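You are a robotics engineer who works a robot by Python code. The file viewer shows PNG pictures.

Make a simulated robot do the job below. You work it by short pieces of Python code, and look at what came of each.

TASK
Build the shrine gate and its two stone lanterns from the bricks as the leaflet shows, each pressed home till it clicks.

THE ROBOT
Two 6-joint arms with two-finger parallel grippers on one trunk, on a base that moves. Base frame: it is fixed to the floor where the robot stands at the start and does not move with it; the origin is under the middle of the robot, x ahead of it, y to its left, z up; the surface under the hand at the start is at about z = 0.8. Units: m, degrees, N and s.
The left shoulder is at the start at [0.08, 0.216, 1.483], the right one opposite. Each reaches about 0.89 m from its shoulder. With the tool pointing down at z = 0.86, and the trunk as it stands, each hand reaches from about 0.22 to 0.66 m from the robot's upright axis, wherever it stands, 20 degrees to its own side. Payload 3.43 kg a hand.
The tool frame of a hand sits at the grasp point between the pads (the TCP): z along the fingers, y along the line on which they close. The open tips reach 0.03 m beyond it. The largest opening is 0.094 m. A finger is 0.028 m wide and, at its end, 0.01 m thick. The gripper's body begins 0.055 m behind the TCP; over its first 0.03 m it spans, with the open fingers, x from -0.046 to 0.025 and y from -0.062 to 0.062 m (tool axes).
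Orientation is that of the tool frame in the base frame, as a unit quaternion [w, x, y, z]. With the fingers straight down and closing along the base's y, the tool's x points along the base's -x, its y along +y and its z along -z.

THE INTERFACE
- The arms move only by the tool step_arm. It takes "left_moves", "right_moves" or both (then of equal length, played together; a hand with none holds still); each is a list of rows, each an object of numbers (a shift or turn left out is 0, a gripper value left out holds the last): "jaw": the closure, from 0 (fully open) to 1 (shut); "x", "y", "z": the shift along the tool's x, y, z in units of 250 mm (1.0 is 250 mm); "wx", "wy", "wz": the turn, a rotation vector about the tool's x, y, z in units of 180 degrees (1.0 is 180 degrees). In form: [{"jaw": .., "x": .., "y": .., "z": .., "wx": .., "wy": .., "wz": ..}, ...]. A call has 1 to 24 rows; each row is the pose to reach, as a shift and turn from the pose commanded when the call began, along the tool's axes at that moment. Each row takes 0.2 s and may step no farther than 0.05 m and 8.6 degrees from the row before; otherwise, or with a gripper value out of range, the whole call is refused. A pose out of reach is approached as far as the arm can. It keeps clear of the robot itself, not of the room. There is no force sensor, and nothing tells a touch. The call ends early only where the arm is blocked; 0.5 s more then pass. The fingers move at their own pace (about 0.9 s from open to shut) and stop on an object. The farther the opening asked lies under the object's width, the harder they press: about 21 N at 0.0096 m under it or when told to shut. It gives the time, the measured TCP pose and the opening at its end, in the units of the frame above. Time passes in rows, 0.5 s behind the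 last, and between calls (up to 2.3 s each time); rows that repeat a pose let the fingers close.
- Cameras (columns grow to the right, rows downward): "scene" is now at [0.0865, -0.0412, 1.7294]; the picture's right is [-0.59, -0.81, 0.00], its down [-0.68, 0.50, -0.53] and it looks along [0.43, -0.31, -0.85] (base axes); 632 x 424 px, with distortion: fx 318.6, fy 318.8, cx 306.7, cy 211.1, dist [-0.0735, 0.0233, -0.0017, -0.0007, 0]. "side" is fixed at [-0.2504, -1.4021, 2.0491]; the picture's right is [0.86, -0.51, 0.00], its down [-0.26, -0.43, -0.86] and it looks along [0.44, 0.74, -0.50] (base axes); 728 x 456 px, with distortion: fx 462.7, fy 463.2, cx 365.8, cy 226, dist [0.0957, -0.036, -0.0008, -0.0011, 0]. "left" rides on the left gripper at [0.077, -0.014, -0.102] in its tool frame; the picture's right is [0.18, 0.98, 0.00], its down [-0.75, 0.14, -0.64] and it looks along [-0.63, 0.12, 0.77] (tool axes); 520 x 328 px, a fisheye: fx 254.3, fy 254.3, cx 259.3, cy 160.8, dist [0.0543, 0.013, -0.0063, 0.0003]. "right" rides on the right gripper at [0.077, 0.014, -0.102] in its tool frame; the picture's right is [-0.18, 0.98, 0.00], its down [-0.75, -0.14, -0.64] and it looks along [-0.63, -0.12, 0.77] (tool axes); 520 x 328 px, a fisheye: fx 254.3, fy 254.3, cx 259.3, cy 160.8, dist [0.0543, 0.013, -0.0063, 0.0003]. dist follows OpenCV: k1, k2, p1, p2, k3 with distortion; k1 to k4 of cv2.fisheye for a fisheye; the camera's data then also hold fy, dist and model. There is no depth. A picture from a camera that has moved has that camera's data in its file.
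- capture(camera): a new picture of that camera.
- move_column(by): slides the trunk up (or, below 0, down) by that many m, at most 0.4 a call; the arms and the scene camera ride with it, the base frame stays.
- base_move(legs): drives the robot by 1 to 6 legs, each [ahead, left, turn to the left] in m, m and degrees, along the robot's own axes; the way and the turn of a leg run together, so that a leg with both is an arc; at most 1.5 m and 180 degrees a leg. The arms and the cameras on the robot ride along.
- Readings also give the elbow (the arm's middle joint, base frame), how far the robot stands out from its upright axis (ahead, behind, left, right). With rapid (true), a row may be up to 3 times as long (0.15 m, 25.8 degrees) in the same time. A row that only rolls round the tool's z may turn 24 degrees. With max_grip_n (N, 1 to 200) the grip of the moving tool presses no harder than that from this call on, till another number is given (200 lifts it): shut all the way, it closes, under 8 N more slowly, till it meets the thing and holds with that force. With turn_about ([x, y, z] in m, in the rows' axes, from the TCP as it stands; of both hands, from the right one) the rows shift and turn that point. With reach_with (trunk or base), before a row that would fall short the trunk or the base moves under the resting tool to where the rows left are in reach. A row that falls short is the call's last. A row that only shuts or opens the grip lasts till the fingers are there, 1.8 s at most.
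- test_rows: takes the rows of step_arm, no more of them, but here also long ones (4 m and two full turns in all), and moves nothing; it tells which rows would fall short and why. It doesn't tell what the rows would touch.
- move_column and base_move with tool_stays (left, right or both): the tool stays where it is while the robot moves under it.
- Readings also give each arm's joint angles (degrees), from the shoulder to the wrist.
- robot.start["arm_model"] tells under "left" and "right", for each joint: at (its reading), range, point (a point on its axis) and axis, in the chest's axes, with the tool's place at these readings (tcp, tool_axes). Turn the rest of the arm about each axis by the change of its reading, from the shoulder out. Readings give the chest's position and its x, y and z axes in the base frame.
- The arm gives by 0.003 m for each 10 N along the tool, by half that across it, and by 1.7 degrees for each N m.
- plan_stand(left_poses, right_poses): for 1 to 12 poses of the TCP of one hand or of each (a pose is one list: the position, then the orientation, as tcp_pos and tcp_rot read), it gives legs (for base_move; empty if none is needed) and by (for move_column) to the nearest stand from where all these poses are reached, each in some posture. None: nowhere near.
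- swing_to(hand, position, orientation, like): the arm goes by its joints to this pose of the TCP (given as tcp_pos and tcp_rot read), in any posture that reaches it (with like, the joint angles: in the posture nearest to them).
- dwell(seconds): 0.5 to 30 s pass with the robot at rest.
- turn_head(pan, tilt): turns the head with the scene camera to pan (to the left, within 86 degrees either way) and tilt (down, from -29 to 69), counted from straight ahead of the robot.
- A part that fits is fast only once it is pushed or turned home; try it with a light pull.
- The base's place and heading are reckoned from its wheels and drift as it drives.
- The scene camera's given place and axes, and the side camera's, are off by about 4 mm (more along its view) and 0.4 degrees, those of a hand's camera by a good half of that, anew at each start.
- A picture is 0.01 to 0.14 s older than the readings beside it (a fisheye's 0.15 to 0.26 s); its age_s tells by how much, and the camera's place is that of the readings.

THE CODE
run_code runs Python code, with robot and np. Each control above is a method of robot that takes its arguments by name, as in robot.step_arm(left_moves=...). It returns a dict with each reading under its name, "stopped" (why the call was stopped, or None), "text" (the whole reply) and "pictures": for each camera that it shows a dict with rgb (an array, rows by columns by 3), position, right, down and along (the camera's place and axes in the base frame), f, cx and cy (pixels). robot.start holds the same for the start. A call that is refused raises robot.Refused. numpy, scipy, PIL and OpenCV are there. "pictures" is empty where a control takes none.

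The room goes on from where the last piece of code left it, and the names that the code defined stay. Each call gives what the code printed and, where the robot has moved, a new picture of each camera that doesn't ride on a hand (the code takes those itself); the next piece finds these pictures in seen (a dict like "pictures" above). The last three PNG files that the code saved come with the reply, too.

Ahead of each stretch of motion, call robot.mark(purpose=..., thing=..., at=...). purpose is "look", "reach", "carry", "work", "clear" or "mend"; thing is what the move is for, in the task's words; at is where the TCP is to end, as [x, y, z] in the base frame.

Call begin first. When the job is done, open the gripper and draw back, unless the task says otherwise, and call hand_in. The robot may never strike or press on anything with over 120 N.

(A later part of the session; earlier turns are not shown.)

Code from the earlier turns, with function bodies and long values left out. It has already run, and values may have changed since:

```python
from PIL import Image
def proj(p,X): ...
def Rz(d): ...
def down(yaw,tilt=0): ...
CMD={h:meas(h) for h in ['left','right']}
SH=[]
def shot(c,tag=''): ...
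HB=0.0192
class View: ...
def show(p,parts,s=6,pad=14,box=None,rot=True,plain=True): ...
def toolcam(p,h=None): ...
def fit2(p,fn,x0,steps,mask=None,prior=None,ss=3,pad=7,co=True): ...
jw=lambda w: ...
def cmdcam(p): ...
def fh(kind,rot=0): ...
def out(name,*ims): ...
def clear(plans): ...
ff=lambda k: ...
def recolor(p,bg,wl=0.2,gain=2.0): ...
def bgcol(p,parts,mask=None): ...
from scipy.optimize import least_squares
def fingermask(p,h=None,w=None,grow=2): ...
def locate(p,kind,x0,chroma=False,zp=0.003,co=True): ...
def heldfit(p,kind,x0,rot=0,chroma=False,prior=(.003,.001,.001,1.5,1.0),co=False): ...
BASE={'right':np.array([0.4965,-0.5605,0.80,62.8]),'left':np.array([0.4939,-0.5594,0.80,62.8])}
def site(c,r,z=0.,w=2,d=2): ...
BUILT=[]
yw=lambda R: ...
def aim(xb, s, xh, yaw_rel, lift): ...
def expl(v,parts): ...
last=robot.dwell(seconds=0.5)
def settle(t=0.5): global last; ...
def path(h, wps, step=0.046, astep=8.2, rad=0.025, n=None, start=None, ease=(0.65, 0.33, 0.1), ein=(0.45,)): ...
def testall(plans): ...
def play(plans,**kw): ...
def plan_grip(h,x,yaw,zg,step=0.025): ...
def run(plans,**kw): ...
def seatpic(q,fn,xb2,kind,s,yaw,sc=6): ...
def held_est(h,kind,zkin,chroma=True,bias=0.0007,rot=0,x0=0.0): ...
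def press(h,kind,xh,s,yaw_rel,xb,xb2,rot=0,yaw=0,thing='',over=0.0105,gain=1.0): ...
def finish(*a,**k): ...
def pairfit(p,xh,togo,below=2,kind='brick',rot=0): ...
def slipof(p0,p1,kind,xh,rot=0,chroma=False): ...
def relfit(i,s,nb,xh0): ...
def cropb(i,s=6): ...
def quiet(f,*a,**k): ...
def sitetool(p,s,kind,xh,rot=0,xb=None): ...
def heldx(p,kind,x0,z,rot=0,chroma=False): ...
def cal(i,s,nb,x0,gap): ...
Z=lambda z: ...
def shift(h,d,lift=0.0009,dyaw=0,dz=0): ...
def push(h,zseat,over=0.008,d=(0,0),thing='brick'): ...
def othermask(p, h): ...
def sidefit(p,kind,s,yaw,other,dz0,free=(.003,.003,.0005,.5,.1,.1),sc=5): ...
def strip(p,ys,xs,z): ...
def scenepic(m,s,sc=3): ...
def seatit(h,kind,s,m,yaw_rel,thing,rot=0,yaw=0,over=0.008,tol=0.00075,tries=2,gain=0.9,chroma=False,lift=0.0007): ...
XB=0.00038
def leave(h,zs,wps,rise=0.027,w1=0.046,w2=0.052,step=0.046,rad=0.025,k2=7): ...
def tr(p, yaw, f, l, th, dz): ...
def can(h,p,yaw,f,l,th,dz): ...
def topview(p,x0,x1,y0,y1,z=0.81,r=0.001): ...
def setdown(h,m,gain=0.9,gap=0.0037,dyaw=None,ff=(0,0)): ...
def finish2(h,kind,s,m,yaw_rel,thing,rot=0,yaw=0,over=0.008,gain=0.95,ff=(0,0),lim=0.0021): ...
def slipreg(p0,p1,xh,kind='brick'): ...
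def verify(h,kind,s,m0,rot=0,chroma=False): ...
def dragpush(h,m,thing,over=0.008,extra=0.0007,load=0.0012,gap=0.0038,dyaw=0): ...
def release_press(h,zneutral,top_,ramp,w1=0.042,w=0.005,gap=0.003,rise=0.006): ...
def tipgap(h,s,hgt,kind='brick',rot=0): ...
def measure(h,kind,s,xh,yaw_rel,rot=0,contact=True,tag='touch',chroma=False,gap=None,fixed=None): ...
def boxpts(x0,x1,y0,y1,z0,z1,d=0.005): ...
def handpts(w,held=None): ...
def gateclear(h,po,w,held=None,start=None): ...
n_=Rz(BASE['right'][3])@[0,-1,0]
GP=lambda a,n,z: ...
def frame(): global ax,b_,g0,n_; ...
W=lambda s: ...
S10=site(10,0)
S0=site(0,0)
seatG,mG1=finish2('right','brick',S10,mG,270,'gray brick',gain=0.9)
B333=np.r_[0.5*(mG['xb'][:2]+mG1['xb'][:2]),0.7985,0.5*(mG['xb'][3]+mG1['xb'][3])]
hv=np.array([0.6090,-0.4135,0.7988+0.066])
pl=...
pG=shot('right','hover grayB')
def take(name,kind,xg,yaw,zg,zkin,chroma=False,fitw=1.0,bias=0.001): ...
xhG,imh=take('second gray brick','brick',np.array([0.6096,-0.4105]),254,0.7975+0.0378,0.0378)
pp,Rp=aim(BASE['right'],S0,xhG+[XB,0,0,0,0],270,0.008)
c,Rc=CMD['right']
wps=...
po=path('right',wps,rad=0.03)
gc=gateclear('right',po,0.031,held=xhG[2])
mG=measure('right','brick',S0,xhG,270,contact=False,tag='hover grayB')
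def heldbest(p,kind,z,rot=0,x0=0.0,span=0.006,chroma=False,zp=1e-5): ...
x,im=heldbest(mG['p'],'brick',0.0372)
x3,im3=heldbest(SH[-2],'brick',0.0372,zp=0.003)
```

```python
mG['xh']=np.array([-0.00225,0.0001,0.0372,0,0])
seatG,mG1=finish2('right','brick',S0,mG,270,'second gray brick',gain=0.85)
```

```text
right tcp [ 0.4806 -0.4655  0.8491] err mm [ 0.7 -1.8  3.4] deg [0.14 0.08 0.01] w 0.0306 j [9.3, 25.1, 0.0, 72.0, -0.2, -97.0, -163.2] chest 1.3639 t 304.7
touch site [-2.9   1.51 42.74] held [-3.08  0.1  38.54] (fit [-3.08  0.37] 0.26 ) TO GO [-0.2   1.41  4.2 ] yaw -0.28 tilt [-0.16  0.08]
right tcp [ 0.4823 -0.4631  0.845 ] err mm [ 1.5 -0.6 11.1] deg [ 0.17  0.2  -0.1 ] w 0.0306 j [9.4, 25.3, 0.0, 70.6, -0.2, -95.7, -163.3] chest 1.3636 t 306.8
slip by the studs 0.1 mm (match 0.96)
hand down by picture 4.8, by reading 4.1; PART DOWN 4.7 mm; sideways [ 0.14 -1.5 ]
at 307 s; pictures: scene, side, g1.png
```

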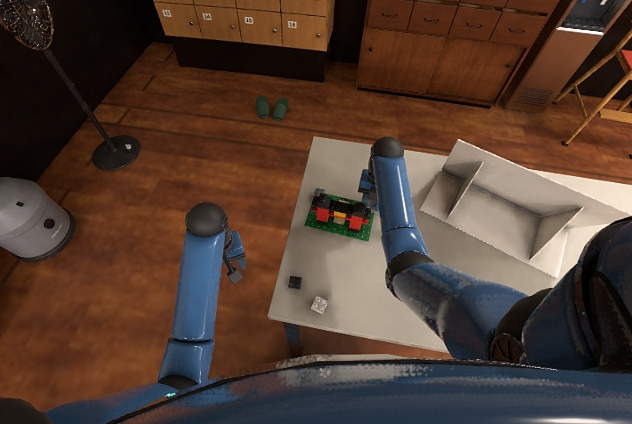

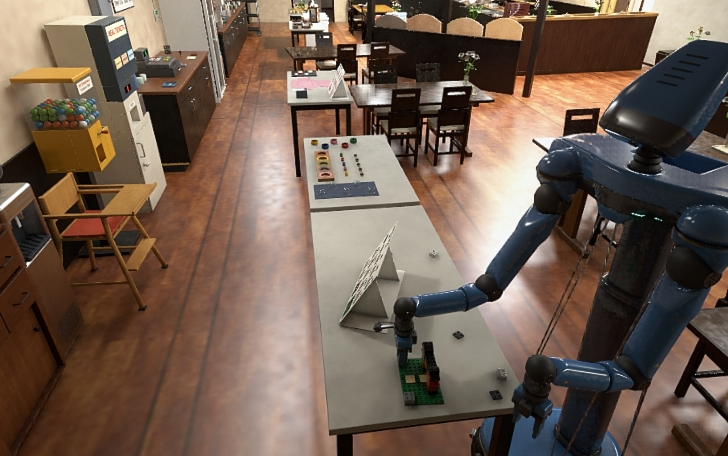

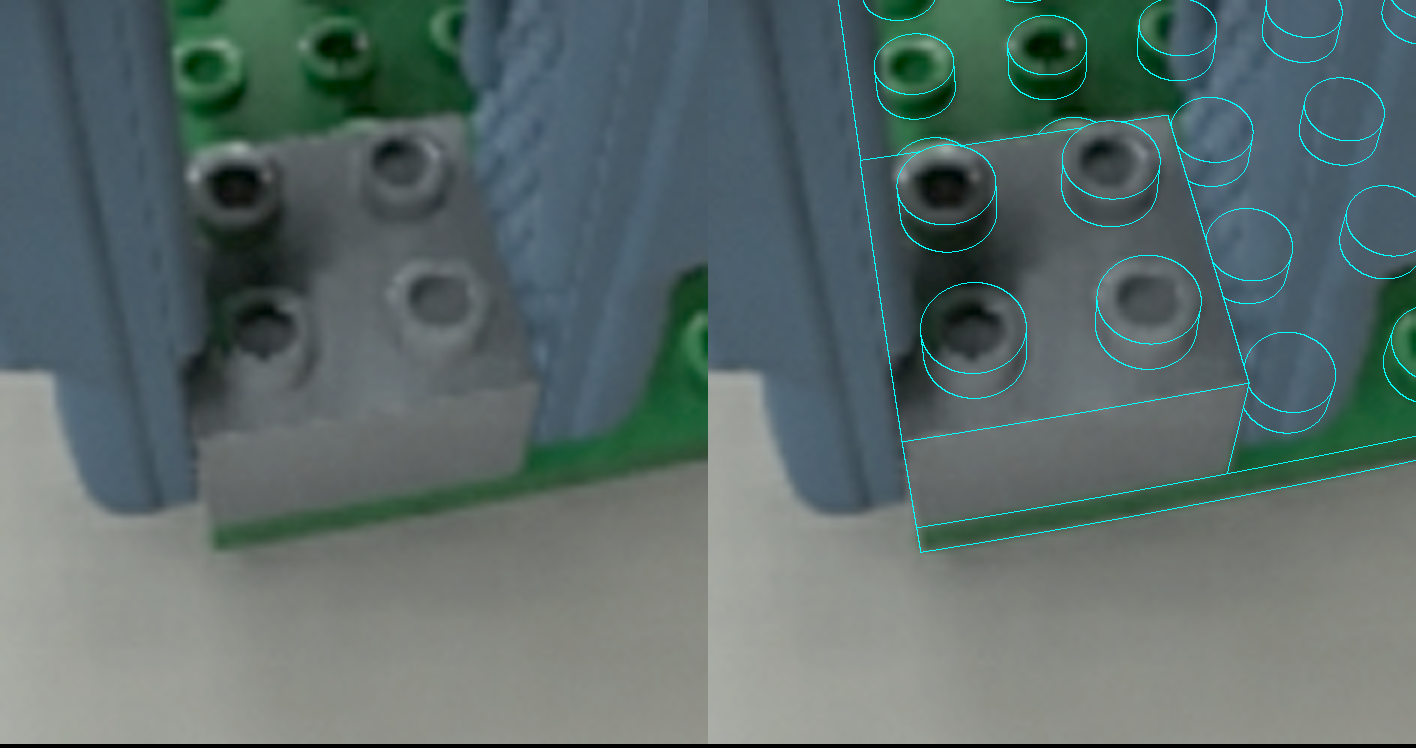

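```python
BUILT.append(('brick',S0,0))
B0site=np.r_[mG1['xb'][:2],0.798,mG1['xb'][3]];print(B0site)
ZT=0.7987;ims=[]
for i in(15,67):
    try:
        x,im=locate(SH[i],'brick',[1.001,0.032,20],zp=0.0007);ims.append(im)
    except Exception as e: print(i,'not seen')
out('g1.png',*ims)
hv=np.array([1.001,0.0265,0.799+0.066])
pl=leave('right',seatG[2]+0.0015,[(GP(0.135,-0.055,0.885),down(312)),(np.array([0.68,-0.335,0.888]),down(275)),(np.array([0.87,-0.13,0.885]),down(230)),(hv-[0.02,0.025,-0.01],down(204)),(hv,down(200))],rise=0.026,rad=0.04,w1=0.044,step=0.049)
gc=gateclear('right',pl[0],0.044);print(len(pl[0]),gc,clear({'right':pl[0]}),testall({'right':pl}))
```

```text
[ 0.4891 -0.5568  0.798  62.6596]
located [ 0.9999  0.026   0.7987 33.2695] fit [0.035] coarse [ 1.0003  0.0258  0.7988 31.178 ]
located [ 0.9969  0.041   0.7985 18.7404] fit [0.168] coarse [ 0.9968  0.0387  0.7986 18.7724]
25 [0, 4, 4, 6, 6, 12, 15, 21, 26, 38, 62, 89, 121, 160, 209, 260, 311, 365, 416, 458, 496, 535, 571, 593, 604] {'leaf': 0.047, 'arms': 0.276} every row is in reach
at 307 s; pictures: scene, side, g1.png
```

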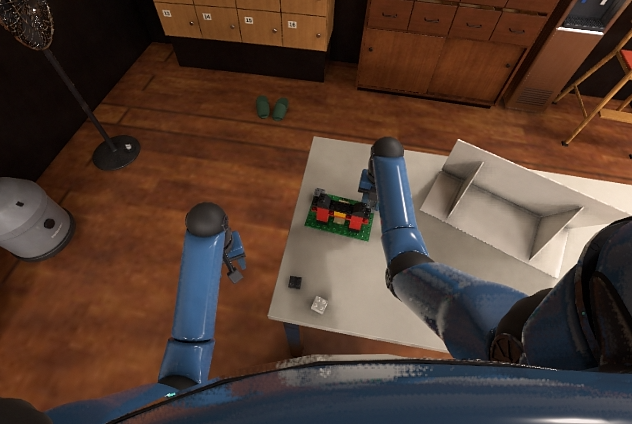

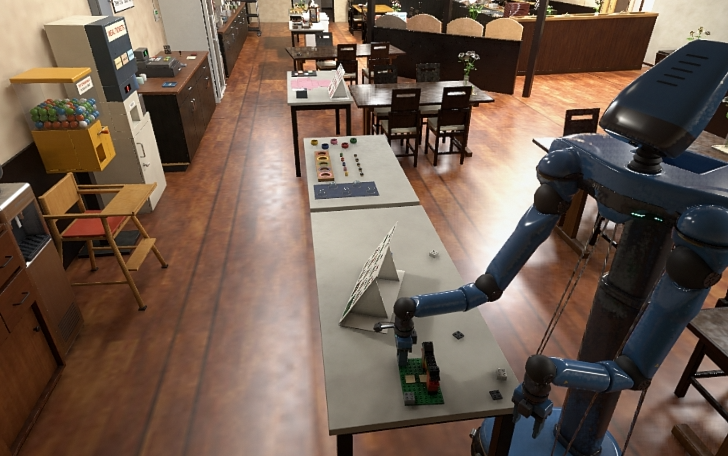

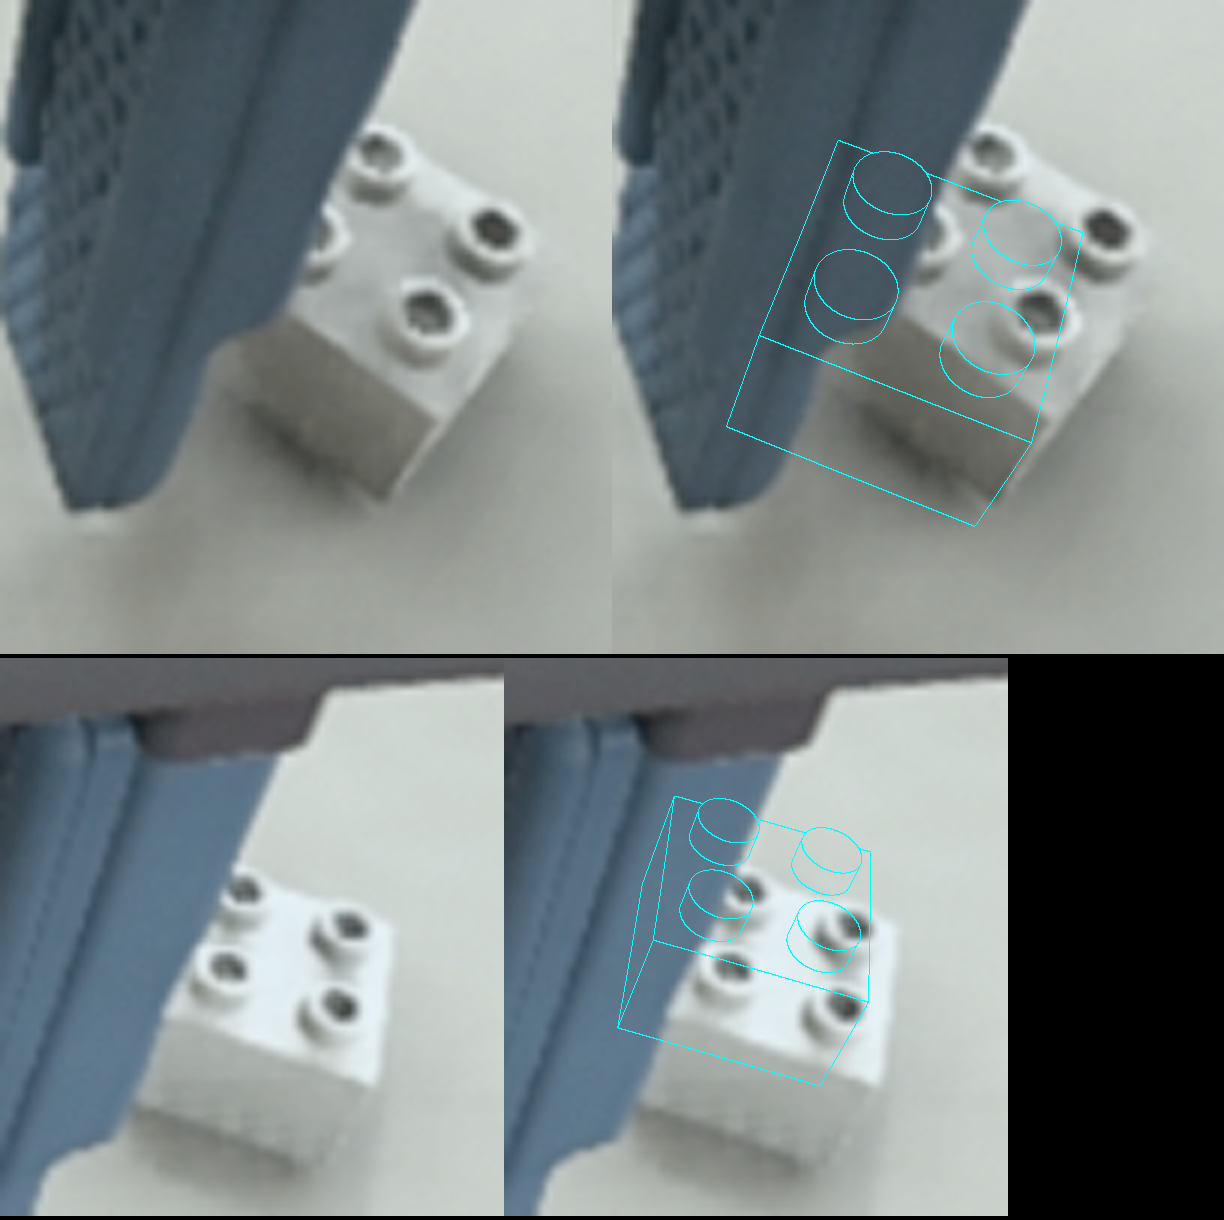

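```python
q=cmdcam(SH[67]);st4=np.array([[sx*0.008,sy*0.008,HB+0.0046] for sx in(-1,1) for sy in(-1,1)])
uvm=proj(q,st4@Rz(18.74).T+[0.9969,0.041,0.7985]);o=np.lexsort((-uvm[:,0],-np.round(uvm[:,1]/9)))
cen=uvm.mean(0);dd=np.array([(18,71),(21,78),(9,75),(15,83)])/6.
key=[int(np.argmin(np.linalg.norm((cen-uvm)*6-(np.array(m_)-[777.5,872]),axis=1))) for m_ in[(729,820),(831,850),(721,893),(829,925)]];print(key)
uvr=uvm.copy();uvr[key]-=dd
r=least_squares(lambda x:(proj(q,st4@Rz(x[2]).T+[x[0],x[1],0.7987])-uvr).ravel(),[1.0,0.03,19],x_scale=[.001,.001,1]);print(r.x,np.std(r.fun))
hv=np.array([r.x[0]+0.001,r.x[1]-0.006,0.799+0.066]);yy=r.x[2]+180
pl=leave('right',seatG[2]+0.0015,[(GP(0.135,-0.055,0.885),down(312)),(np.array([0.68,-0.335,0.888]),down(275)),(np.array([0.87,-0.13,0.885]),down(230)),(hv-[0.02,0.025,-0.01],down(yy+4)),(hv,down(yy))],rise=0.026,rad=0.04,w1=0.044,step=0.0495)
if len(pl[0])>24: pl=(pl[0][:1]+pl[0][2:],[jw(0.044)]+pl[1][2:]) if False else (pl[0][:-2]+pl[0][-1:],pl[1][:-1])
print(len(pl[0]),hv,yy)
robot.mark(purpose='reach',thing='white brick',at=list(map(float,hv)))
run({'right':pl});settle()
pW=shot('right','hover white1');ZT=0.799
def locbest(p,kind,x0,span=0.006,zp=0.001):
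    q=cmdcam(p);m=fingermask(p);f_=ff(kind);v=View(q,f_([x0[0],x0[1],ZT,x0[2]]),ss=1,mask=m,pad=22)
    g=np.arange(-span,span+1e-6,0.001);cand=[(expl(v,f_([x0[0]+a,x0[1]+b,ZT,x0[2]])),a,b) for a in g for b in g];_,a,b=max(cand)
    return locate(p,kind,[x0[0]+a,x0[1]+b,x0[2]],zp=zp,co=False)
xW,im=locbest(pW,'brick',[hv[0],hv[1],yy-180]);out('g1.png',im)
```

```text
[1, 3, 0, 2]
[ 1.0045  0.0281 14.7808] 0.1081687281209642
24 [1.0055 0.0221 0.865 ] 194.7808244874347
{'right': 24} {'leaf': 0.047, 'arms': 0.276}
right tcp [1.007  0.0197 0.8676] err mm [ 1.5 -2.4  2.6] deg [-0.08 -0.24 -0.19] w 0.0512 j [91.4, 39.7, 0.0, 50.6, -0.2, -90.4, -107.2] chest 1.3623 t 312.5
Traceback (most recent call last):
  File "code164", line 18, in <module>
    xW,im=locbest(pW,'brick',[hv[0],hv[1],yy-180]);out('g1.png',im)
          ~~~~~~~^^^^^^^^^^^^^^^^^^^^^^^^^^^^^^^^^
  File "code164", line 15, in locbest
    q=cmdcam(p);m=fingermask(p);f_=ff(kind);v=View(q,f_([x0[0],x0[1],ZT,x0[2]]),ss=1,mask=m,pad=22)
                                              ~~~~^^^^^^^^^^^^^^^^^^^^^^^^^^^^^^^^^^^^^^^^^^^^^^^^^
  File "code28", line 7, in _init
    _vinit(s,p,parts,pad,ss,mask,sig,hp)
    ~~~~~~^^^^^^^^^^^^^^^^^^^^^^^^^^^^^^
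  File "code12", line 44, in __init__
    n=ss*ss;k=np.arange(n);ou=(k+.5)/n-.5;ov=((k*{2:3,3:4,4:7}[ss])%n+.5)/n-.5
                                                 ~~~~~~~~~~~~~^^^^
KeyError: 1
at 313 s; pictures: scene, side
```

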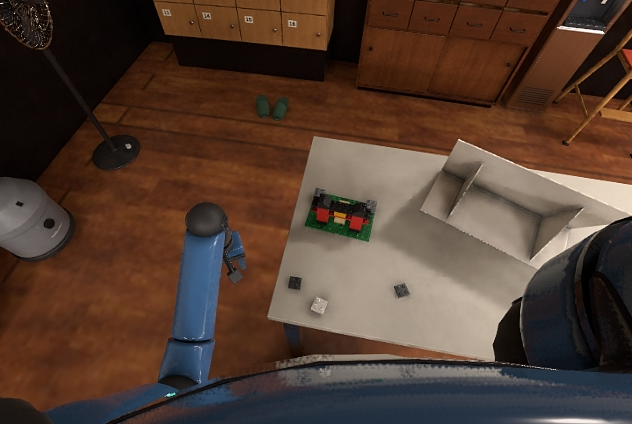

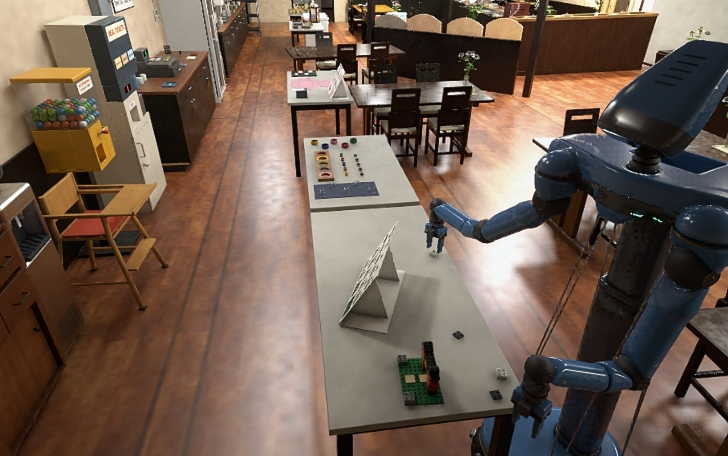

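```python
def locbest(p,kind,x0,span=0.006,zp=0.001):
    q=cmdcam(p);m=fingermask(p);f_=ff(kind);v=View(q,f_([x0[0],x0[1],ZT,x0[2]]),ss=2,mask=m,pad=20)
    g=np.arange(-span,span+1e-6,0.0012);cand=[(expl(v,f_([x0[0]+a,x0[1]+b,ZT,x0[2]])),a,b) for a in g for b in g];_,a,b=max(cand)
    return locate(p,kind,[x0[0]+a,x0[1]+b,x0[2]],zp=zp,co=False)
ZT=0.798
xW,im=locbest(pW,'brick',[hv[0],hv[1],yy-180]);out('g1.png',im)
```

```text
located [ 1.0069  0.024   0.7953 14.4027] fit [0.674] coarse [ 1.0079  0.0245  0.798  14.7808]
at 313 s; pictures: g1.png
```

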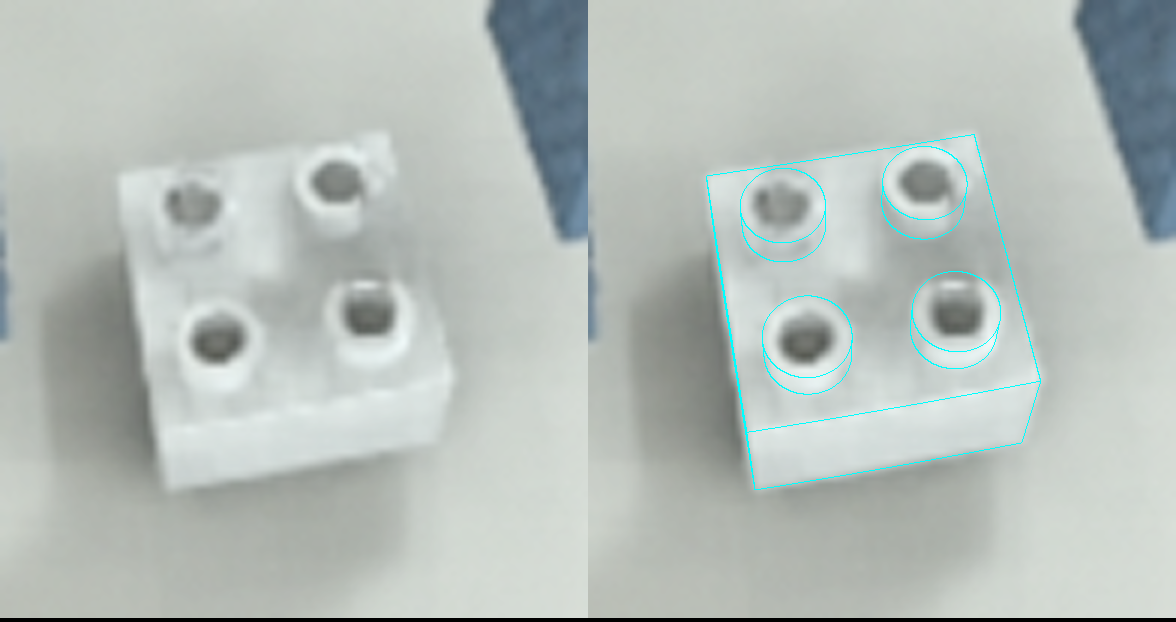

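```python
def take(name,kind,xg,yaw,zg,zkin,fitw=0.7,bias=0.002):
    robot.mark(purpose='reach',thing=name,at=[float(xg[0]),float(xg[1]),float(zg)])
    play({'right':plan_grip('right',xg,yaw,zg)})
    pg=shot('right','grip '+name);zr=last['right_tcp_pos'][2]-0.8003;assert 0.029<last['right_grip_width']<0.0325
    xf,im=heldbest(pg,kind,zkin,zp=0.003)
    z=(zkin+zr+fitw*(xf[2]-bias))/(2+fitw);x=np.array([xf[0]+0.55*(xf[2]-z),0.0001,z,0,0])
    print('z kin/read/fit',zkin*1000,round(zr*1000,1),round(xf[2]*1000,1),'->',np.round(x[:3]*1000,2))
    return x,im
xhW,imh=take('white brick','brick',np.array([1.0078,0.0243]),194.4,0.7978+0.0355,0.0355)
S0w=site(0,0,HB);S10w=site(10,0,HB)
BASE['right']=B0site.copy();frame()
pp,Rp=aim(BASE['right'],S0w,xhW+[XB,0,0,0,0],270,0.008);print(pp,yw(Rp))
c,Rc=CMD['right']
wps=[(c+[-0.002,-0.003,0.03],Rc),(np.array([0.87,-0.13,0.885]),down(228)),(np.array([0.68,-0.335,0.888]),down(275)),(GP(0.135,-0.062,0.885),down(314)),(pp+[0,0,0.012],Rp),(pp,Rp)]
po=path('right',wps,rad=0.04,step=0.048);gc=gateclear('right',po,0.031,held=xhW[2]);print(gc);assert min(gc[:-3])>=11 and min(gc)>=3
robot.mark(purpose='carry',thing='white brick',at=list(map(float,pp)))
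run({'right':(po,None)});settle()
mW=measure('right','brick',S0w,xhW,270,contact=False,tag='hover white1')
out('g1.png',imh,mW['im'],scenepic(mW,S0w))
```

```text
right tcp [1.0093 0.023  0.8342] err mm [ 1.5 -1.3  0.9] deg [ 0.03 -0.23 -0.04] w 0.0312 j [91.8, 42.0, 0.0, 40.4, -0.2, -82.4, -107.1] chest 1.3623 t 315.2
held best [-2.26 -0.06 35.61] [ 0.2 -0. ] fit [0.496]
z kin/read/fit 35.5 33.9 35.6 -> [-1.6   0.1  34.42]
[ 0.4821 -0.4632  0.866 ] -27.340412164830482
[601, 566, 528, 491, 456, 418, 370, 318, 267, 218, 170, 129, 99, 72, 50, 32, 26, 18, 16, 8, 3]
{'right': 21} {'leaf': 0.047, 'arms': 0.276}
right tcp [ 0.4829 -0.4636  0.869 ] err mm [ 0.8 -0.4  3. ] deg [0.   0.   0.05] w 0.0312 j [9.4, 25.1, 0.0, 75.6, 0.0, -100.7, -163.1] chest 1.3623 t 319.9
hover white1 site [-1.54  0.57 42.35] held [-1.55  0.1  34.42] (fit [-1.55  0.49] 0.25 ) TO GO [-0.36  0.47  7.93] yaw 0.17 tilt [0.06 0.19]
at 320 s; pictures: scene, side, g1.png
```

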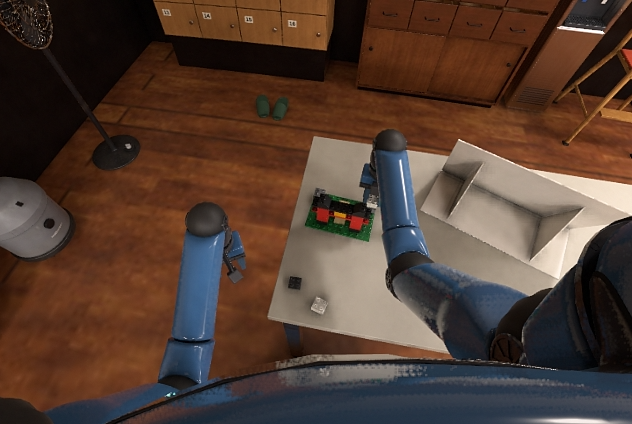

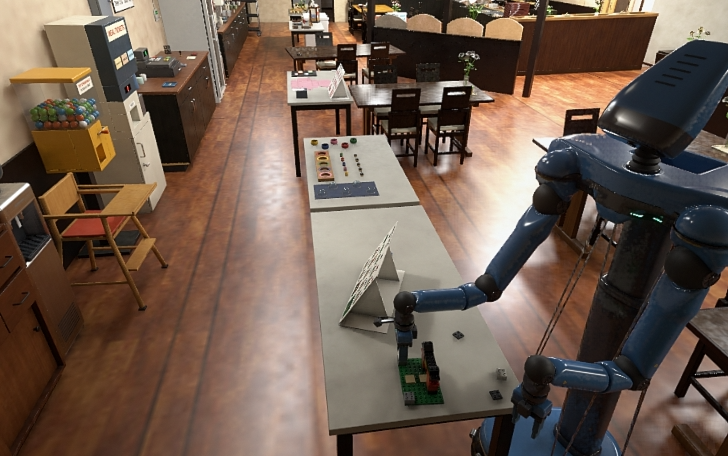

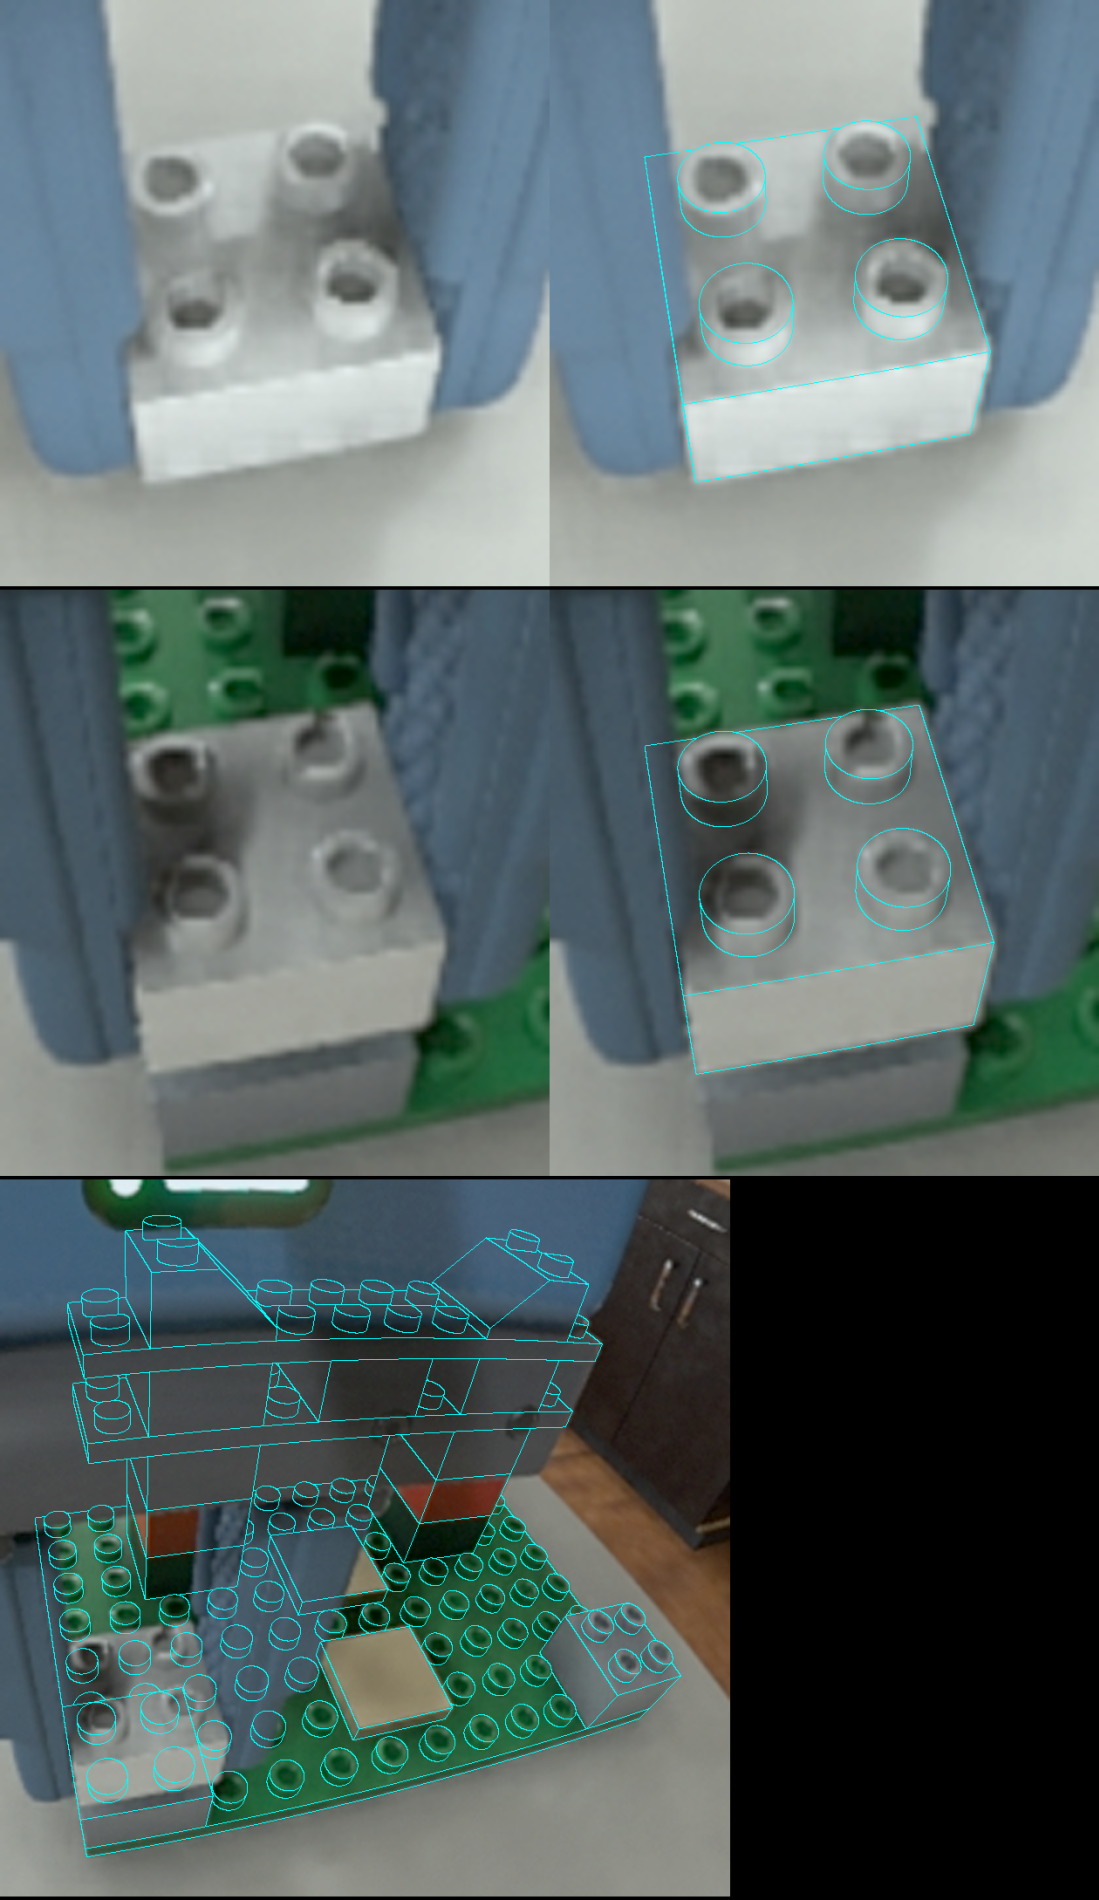

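```python
seatW,mW1=finish2('right','brick',S0w,mW,270,'white brick',gain=0.5)
```

```text
right tcp [ 0.4839 -0.4645  0.865 ] err mm [ 1.6 -1.4  3.2] deg [ 0.03  0.11 -0.37] w 0.0312 j [9.5, 24.8, 0.0, 75.4, -0.1, -100.1, -163.1] chest 1.3624 t 321.3
touch site [-0.99  0.28 39.12] held [-1.84  0.1  34.92] (fit [-1.84  0.46] 0.26 ) TO GO [0.47 0.18 4.2 ] yaw 0.17 tilt [-0.04  0.15]
right tcp [ 0.4839 -0.4645  0.8645] err mm [ 1.9 -1.8 14.5] deg [ 0.3   0.28 -0.26] w 0.0311 j [9.4, 25.3, 0.0, 74.1, -0.2, -99.3, -163.1] chest 1.3634 t 323.2
slip by the studs 0.1 mm (match 0.96)
hand down by picture 0.9, by reading 0.5; PART DOWN 0.8 mm; sideways [ 0.57 -0.17]
at 323 s; pictures: scene, side, g1.png
```

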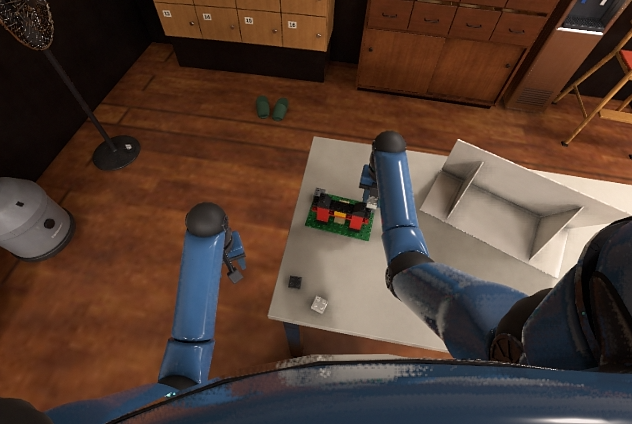

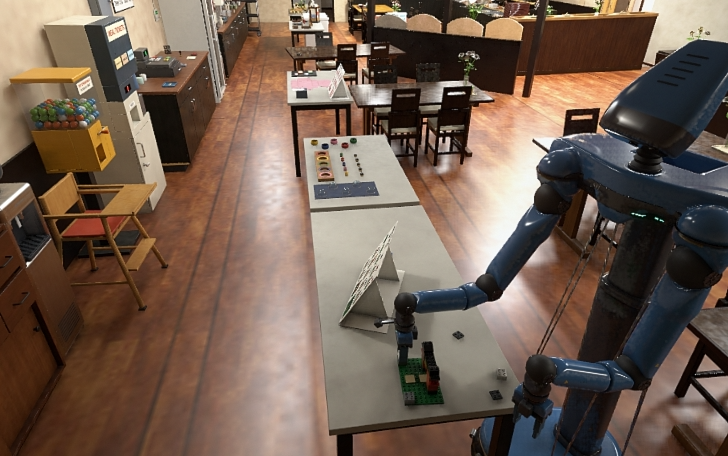

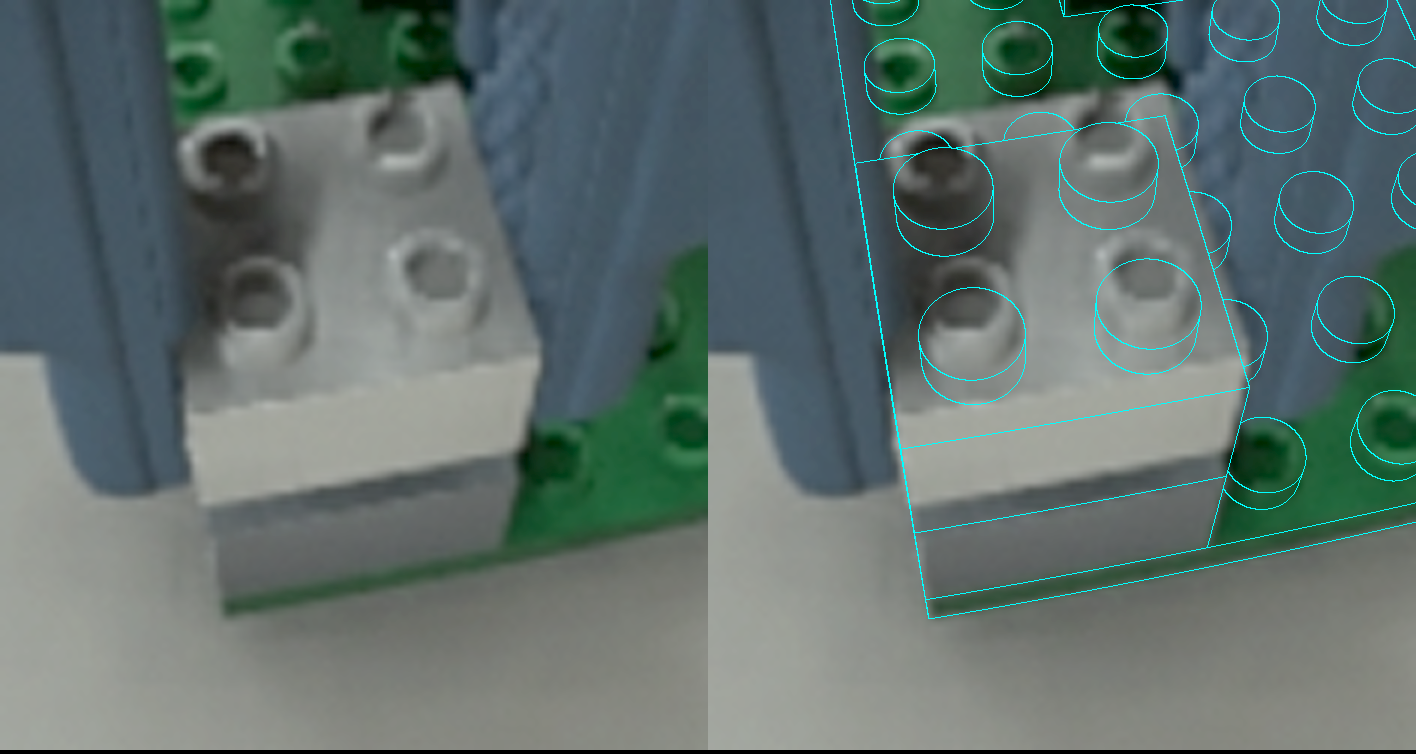

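```python
def dragpush(h,m,thing,over=0.008,extra=0.0007,load=0.0012,gap=0.0038,dyaw=0,z0=None,purpose='work'):
    c,Rc=CMD[h];c=np.r_[c[:2],c[2] if z0 is None else z0]
    w=Rc@np.r_[m['tg'][:2],0];L=np.linalg.norm(w);w2=w*(1+extra/max(L,1e-4)) if L>0.0004 else w
    seat=np.r_[(c+w)[:2],c[2]-gap];dz=np.array([0,0,load]);Rn=Rz(dyaw)@Rc
    n=int(np.clip(np.ceil(np.linalg.norm(w2)/0.0006),1,5))
    po=([] if z0 is None else [(c-dz,Rc)])+[(c-dz+w2*(i+1)/n,Rz(dyaw*(i+1)/n)@Rc) for i in range(n)]+([(c-1.6*dz+w2,Rn)] if L>0.0004 else [])
    po+=[(np.r_[(c+(w+w2)/2)[:2],seat[2]-0.0005],Rn)]+[(seat+[0,0,-k*over],Rn) for k in(0.55,0.9,1,1)]
    robot.mark(purpose=purpose,thing=thing,at=list(map(float,seat)))
    play({h:(po,None)});return seat
m=dict(mW1);m['tg']=np.array([0.0009,0.0,0.004])
seatW=dragpush('right',m,'white brick',z0=mW1['p']['cmd'][0][2]-0.0005,load=0.001,purpose='mend')
p,xb3,fn,dn=verify('right','brick',S0w,mW1)
out('g1.png',seatpic(cmdcam(p),fn,xb3,'brick',S0w,0))
```

```text
right tcp [ 0.4836 -0.4627  0.8594] err mm [ 2.4 -0.4  9.9] deg [ 0.17  0.2  -0.26] w 0.0307 j [9.5, 25.2, 0.0, 73.8, -0.1, -98.8, -163.2] chest 1.3632 t 325.3
slip by the studs 0.5 mm (match 0.92)
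hand down by picture 4.9, by reading 5.6; PART DOWN 4.4 mm; sideways [-0.68 -0.14]
at 325 s; pictures: scene, side, g1.png
```

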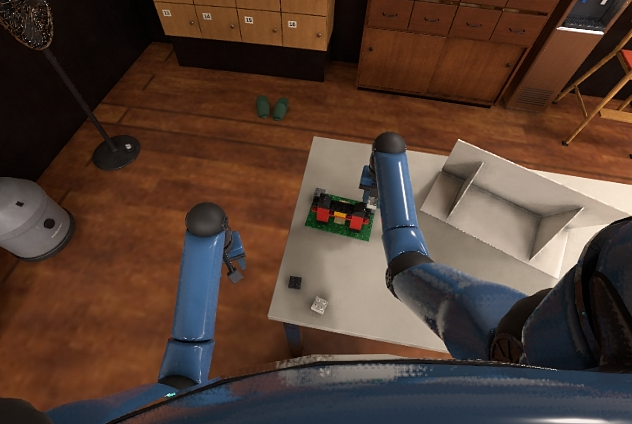

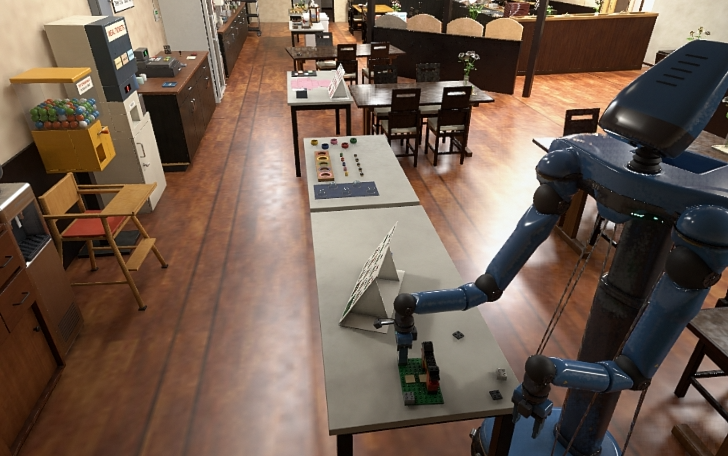

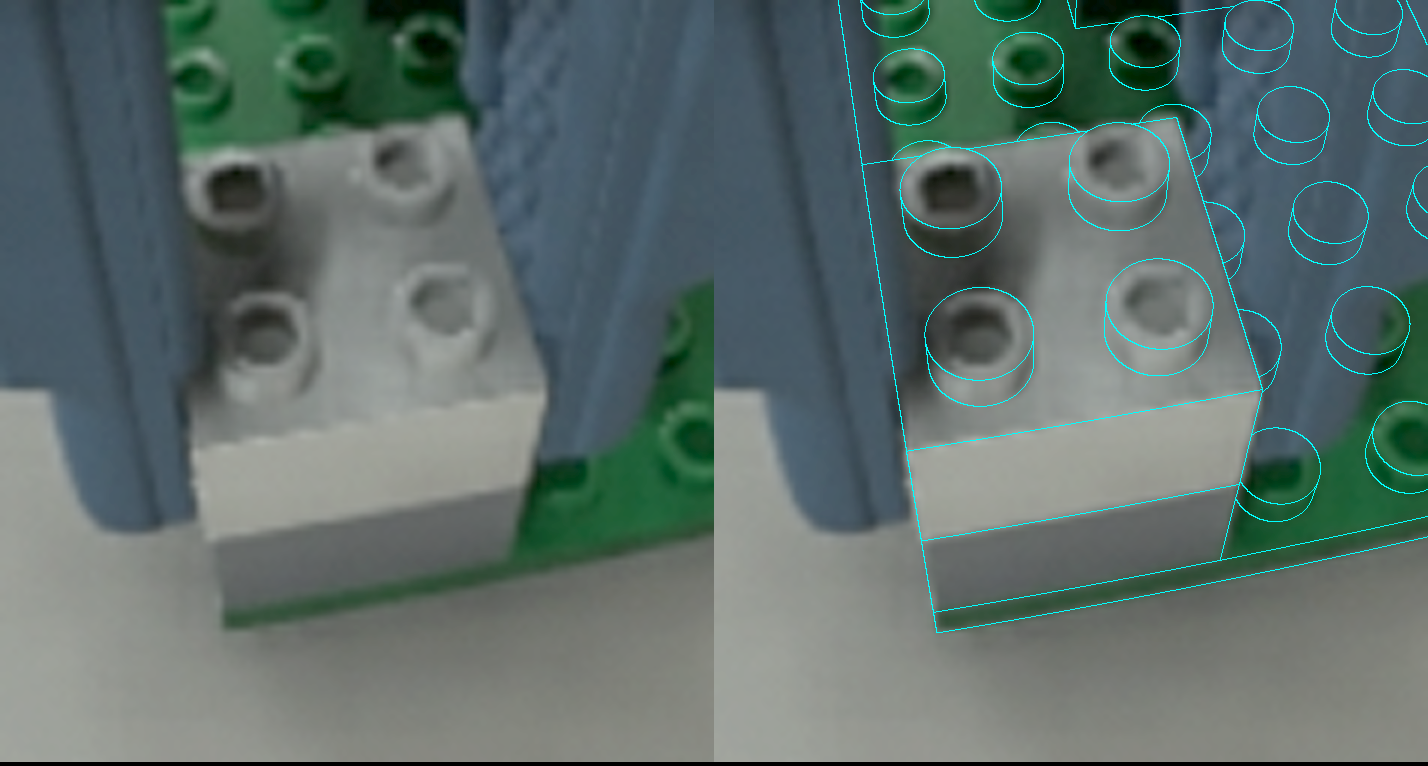

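```python
BUILT.append(('brick',S0w,0));XB=0.00005
B0site=np.r_[mW1['xb'][:2],0.798,mW1['xb'][3]];print(B0site)
hv=np.array([0.7445,-0.6785,0.7985+0.066])
pl=leave('right',seatW[2]+0.001,[(GP(0.14,-0.055,0.892),down(328)),(GP(0.135,0.055,0.892),down(325)),(hv+[-0.012,0.022,0.012],down(324)),(hv,down(324))],rise=0.028,rad=0.04,w1=0.044)
gc=gateclear('right',pl[0],0.044);print(gc);assert min(gc[5:])>=7
robot.mark(purpose='reach',thing='second white brick',at=list(map(float,hv)))
run({'right':pl});settle()
pW=shot('right','hover white2');ZT=0.798
xW,im=locbest(pW,'brick',[hv[0],hv[1],54]);out('g1.png',im)
Image.fromarray(pW['rgb'][::-1,::-1]).resize((1300,820),Image.LANCZOS).save('g2.png')
```

```text
[ 0.49   -0.5563  0.798  63.126 ]
[6, 6, 6, 6, 6, 10, 12, 12, 13, 13, 42, 61, 63, 83, 109, 125, 133]
{'right': 17} {'leaf': 0.081, 'arms': 0.084}
right tcp [ 0.7473 -0.6796  0.868 ] err mm [ 2.8 -1.1  3.5] deg [ 0.18 -0.18 -0.11] w 0.0519 j [-29.1, -13.3, 0.0, 122.5, -0.1, -109.3, -116.0] chest 1.3634 t 329.6
located [ 0.7425 -0.678   0.798  52.4335] fit [0.781] coarse [ 0.7421 -0.6785  0.798  54.    ]
at 330 s; pictures: scene, side, g1.png, g2.png
```

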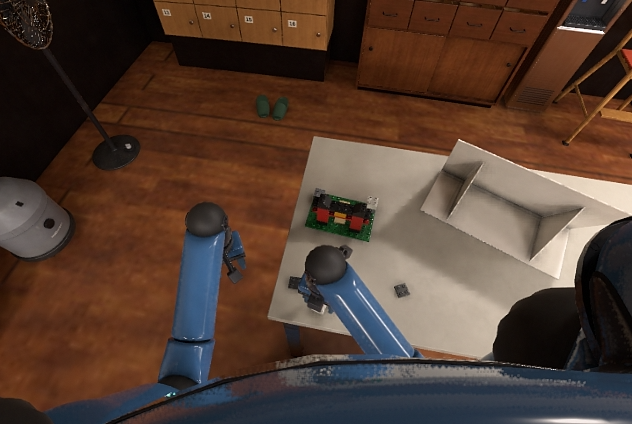

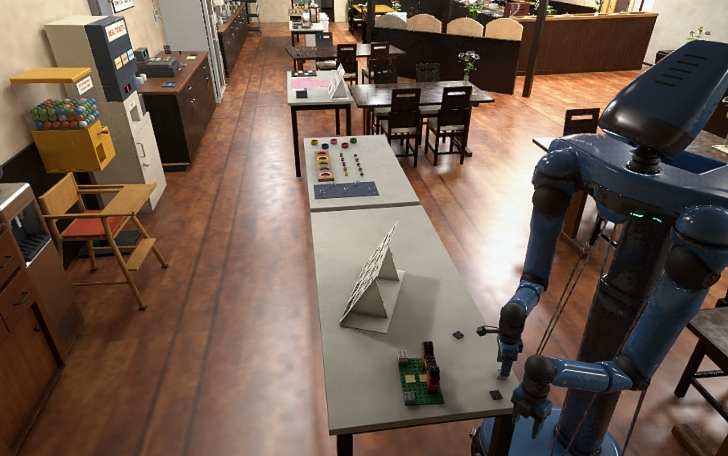

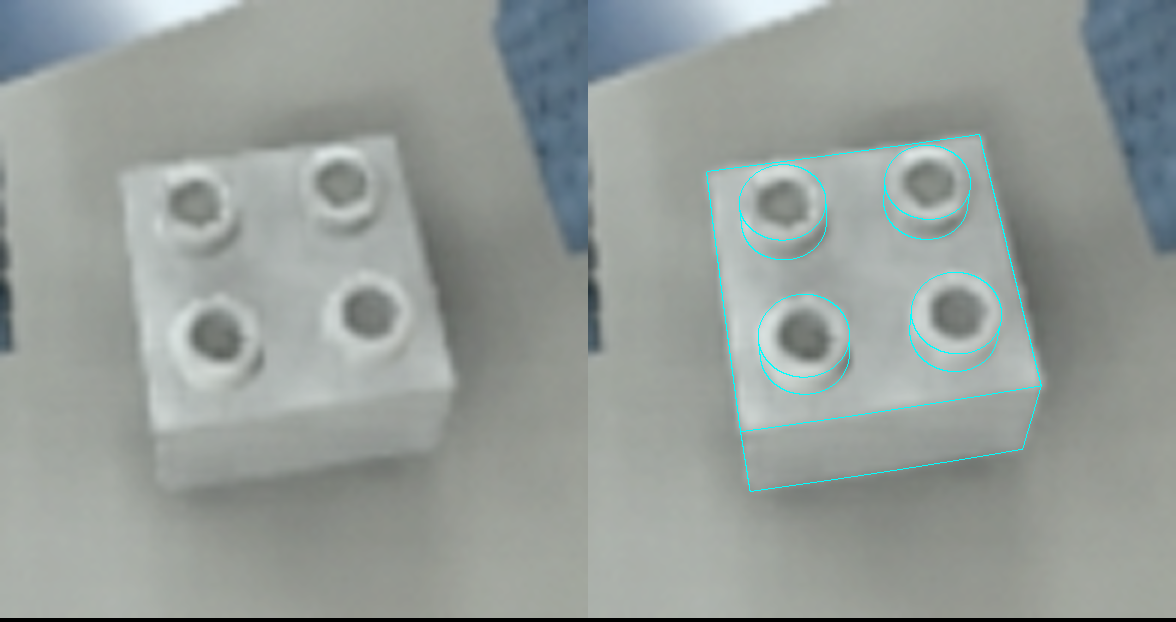

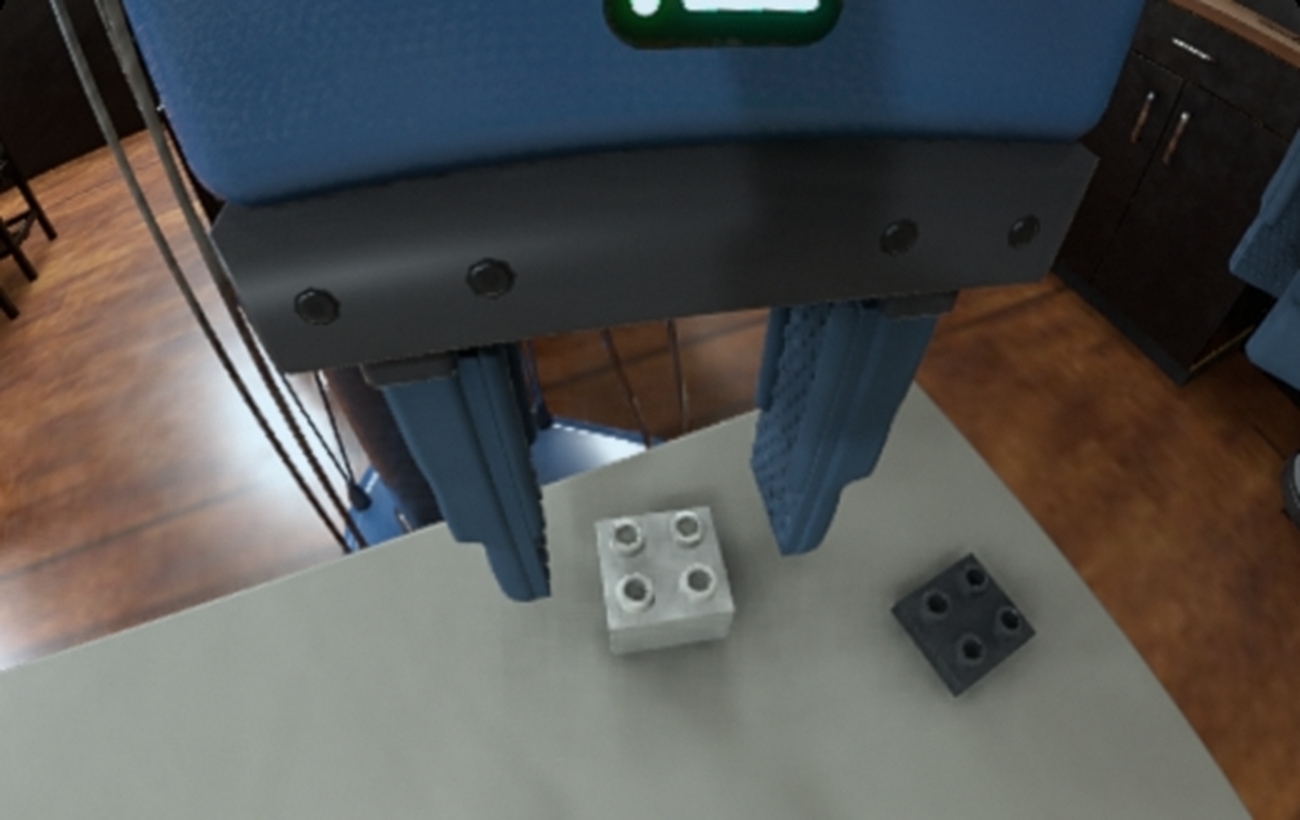

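```python
xdB,imd=locbest(pW,'plate',[0.672,-0.732,-20.5])
xhW,imh=take('second white brick','brick',xW[:2],322.4,0.7976+0.0355,0.0355)
BASE['right']=B333+[0.0005,0,-0.0005,0];frame()
pp,Rp=aim(BASE['right'],S10w,xhW+[XB,0,0,0,0],270,0.008);print(pp,yw(Rp))
c,Rc=CMD['right']
wps=[(c+[0,0,0.035],Rc),(GP(-0.145,0.06,0.892),down(328)),(GP(-0.14,-0.068,0.892),down(332)),(pp+[0,0,0.014]-n_*0.002,Rp),(pp,Rp)]
po=path('right',wps,rad=0.04);gc=gateclear('right',po,0.031,held=xhW[2]);print(gc);assert min(gc[:-3])>=11 and min(gc)>=3
robot.mark(purpose='carry',thing='second white brick',at=list(map(float,pp)))
run({'right':(po,None)});settle()
mW=measure('right','brick',S10w,xhW,270,contact=False,tag='hover white2')
out('g1.png',imd,mW['im'],scenepic(mW,S10w))
```

```text
located [  0.6689  -0.7285   0.7976 -19.2639] fit [0.724] coarse [  0.6684  -0.7284   0.798  -20.5   ]
right tcp [ 0.7448 -0.6796  0.836 ] err mm [ 2.3 -1.6  2.9] deg [ 0.07 -0.15 -0.1 ] w 0.0308 j [-28.5, -13.8, 0.0, 117.2, 0.0, -103.7, -114.9] chest 1.3634 t 332.4
held best [-1.2   0.44 35.41] [ 0.01 -0.05] fit [0.512]
z kin/read/fit 35.5 35.7 35.4 -> [-0.99  0.1  35.03]
[ 0.4095 -0.6052  0.8666] -27.07671862369579
[129, 109, 80, 59, 54, 56, 31, 25, 25, 25, 18, 7, 3]
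{'right': 13} {'leaf': 0.274, 'arms': 0.022}
right tcp [ 0.4097 -0.6046  0.8715] err mm [0.2 0.6 4.9] deg [ 0.06 -0.25  0.01] w 0.0308 j [-6.0, 38.3, 0.0, 53.8, 0.0, -92.1, -148.0] chest 1.3634 t 335.5
hover white2 site [-2.08 -0.43 45.16] held [-0.98  0.1  35.03] (fit [-0.98  0.35] -0.01 ) TO GO [-1.14 -0.53 10.13] yaw 0.22 tilt [0.07 0.2 ]
at 336 s; pictures: scene, side, g1.png
```

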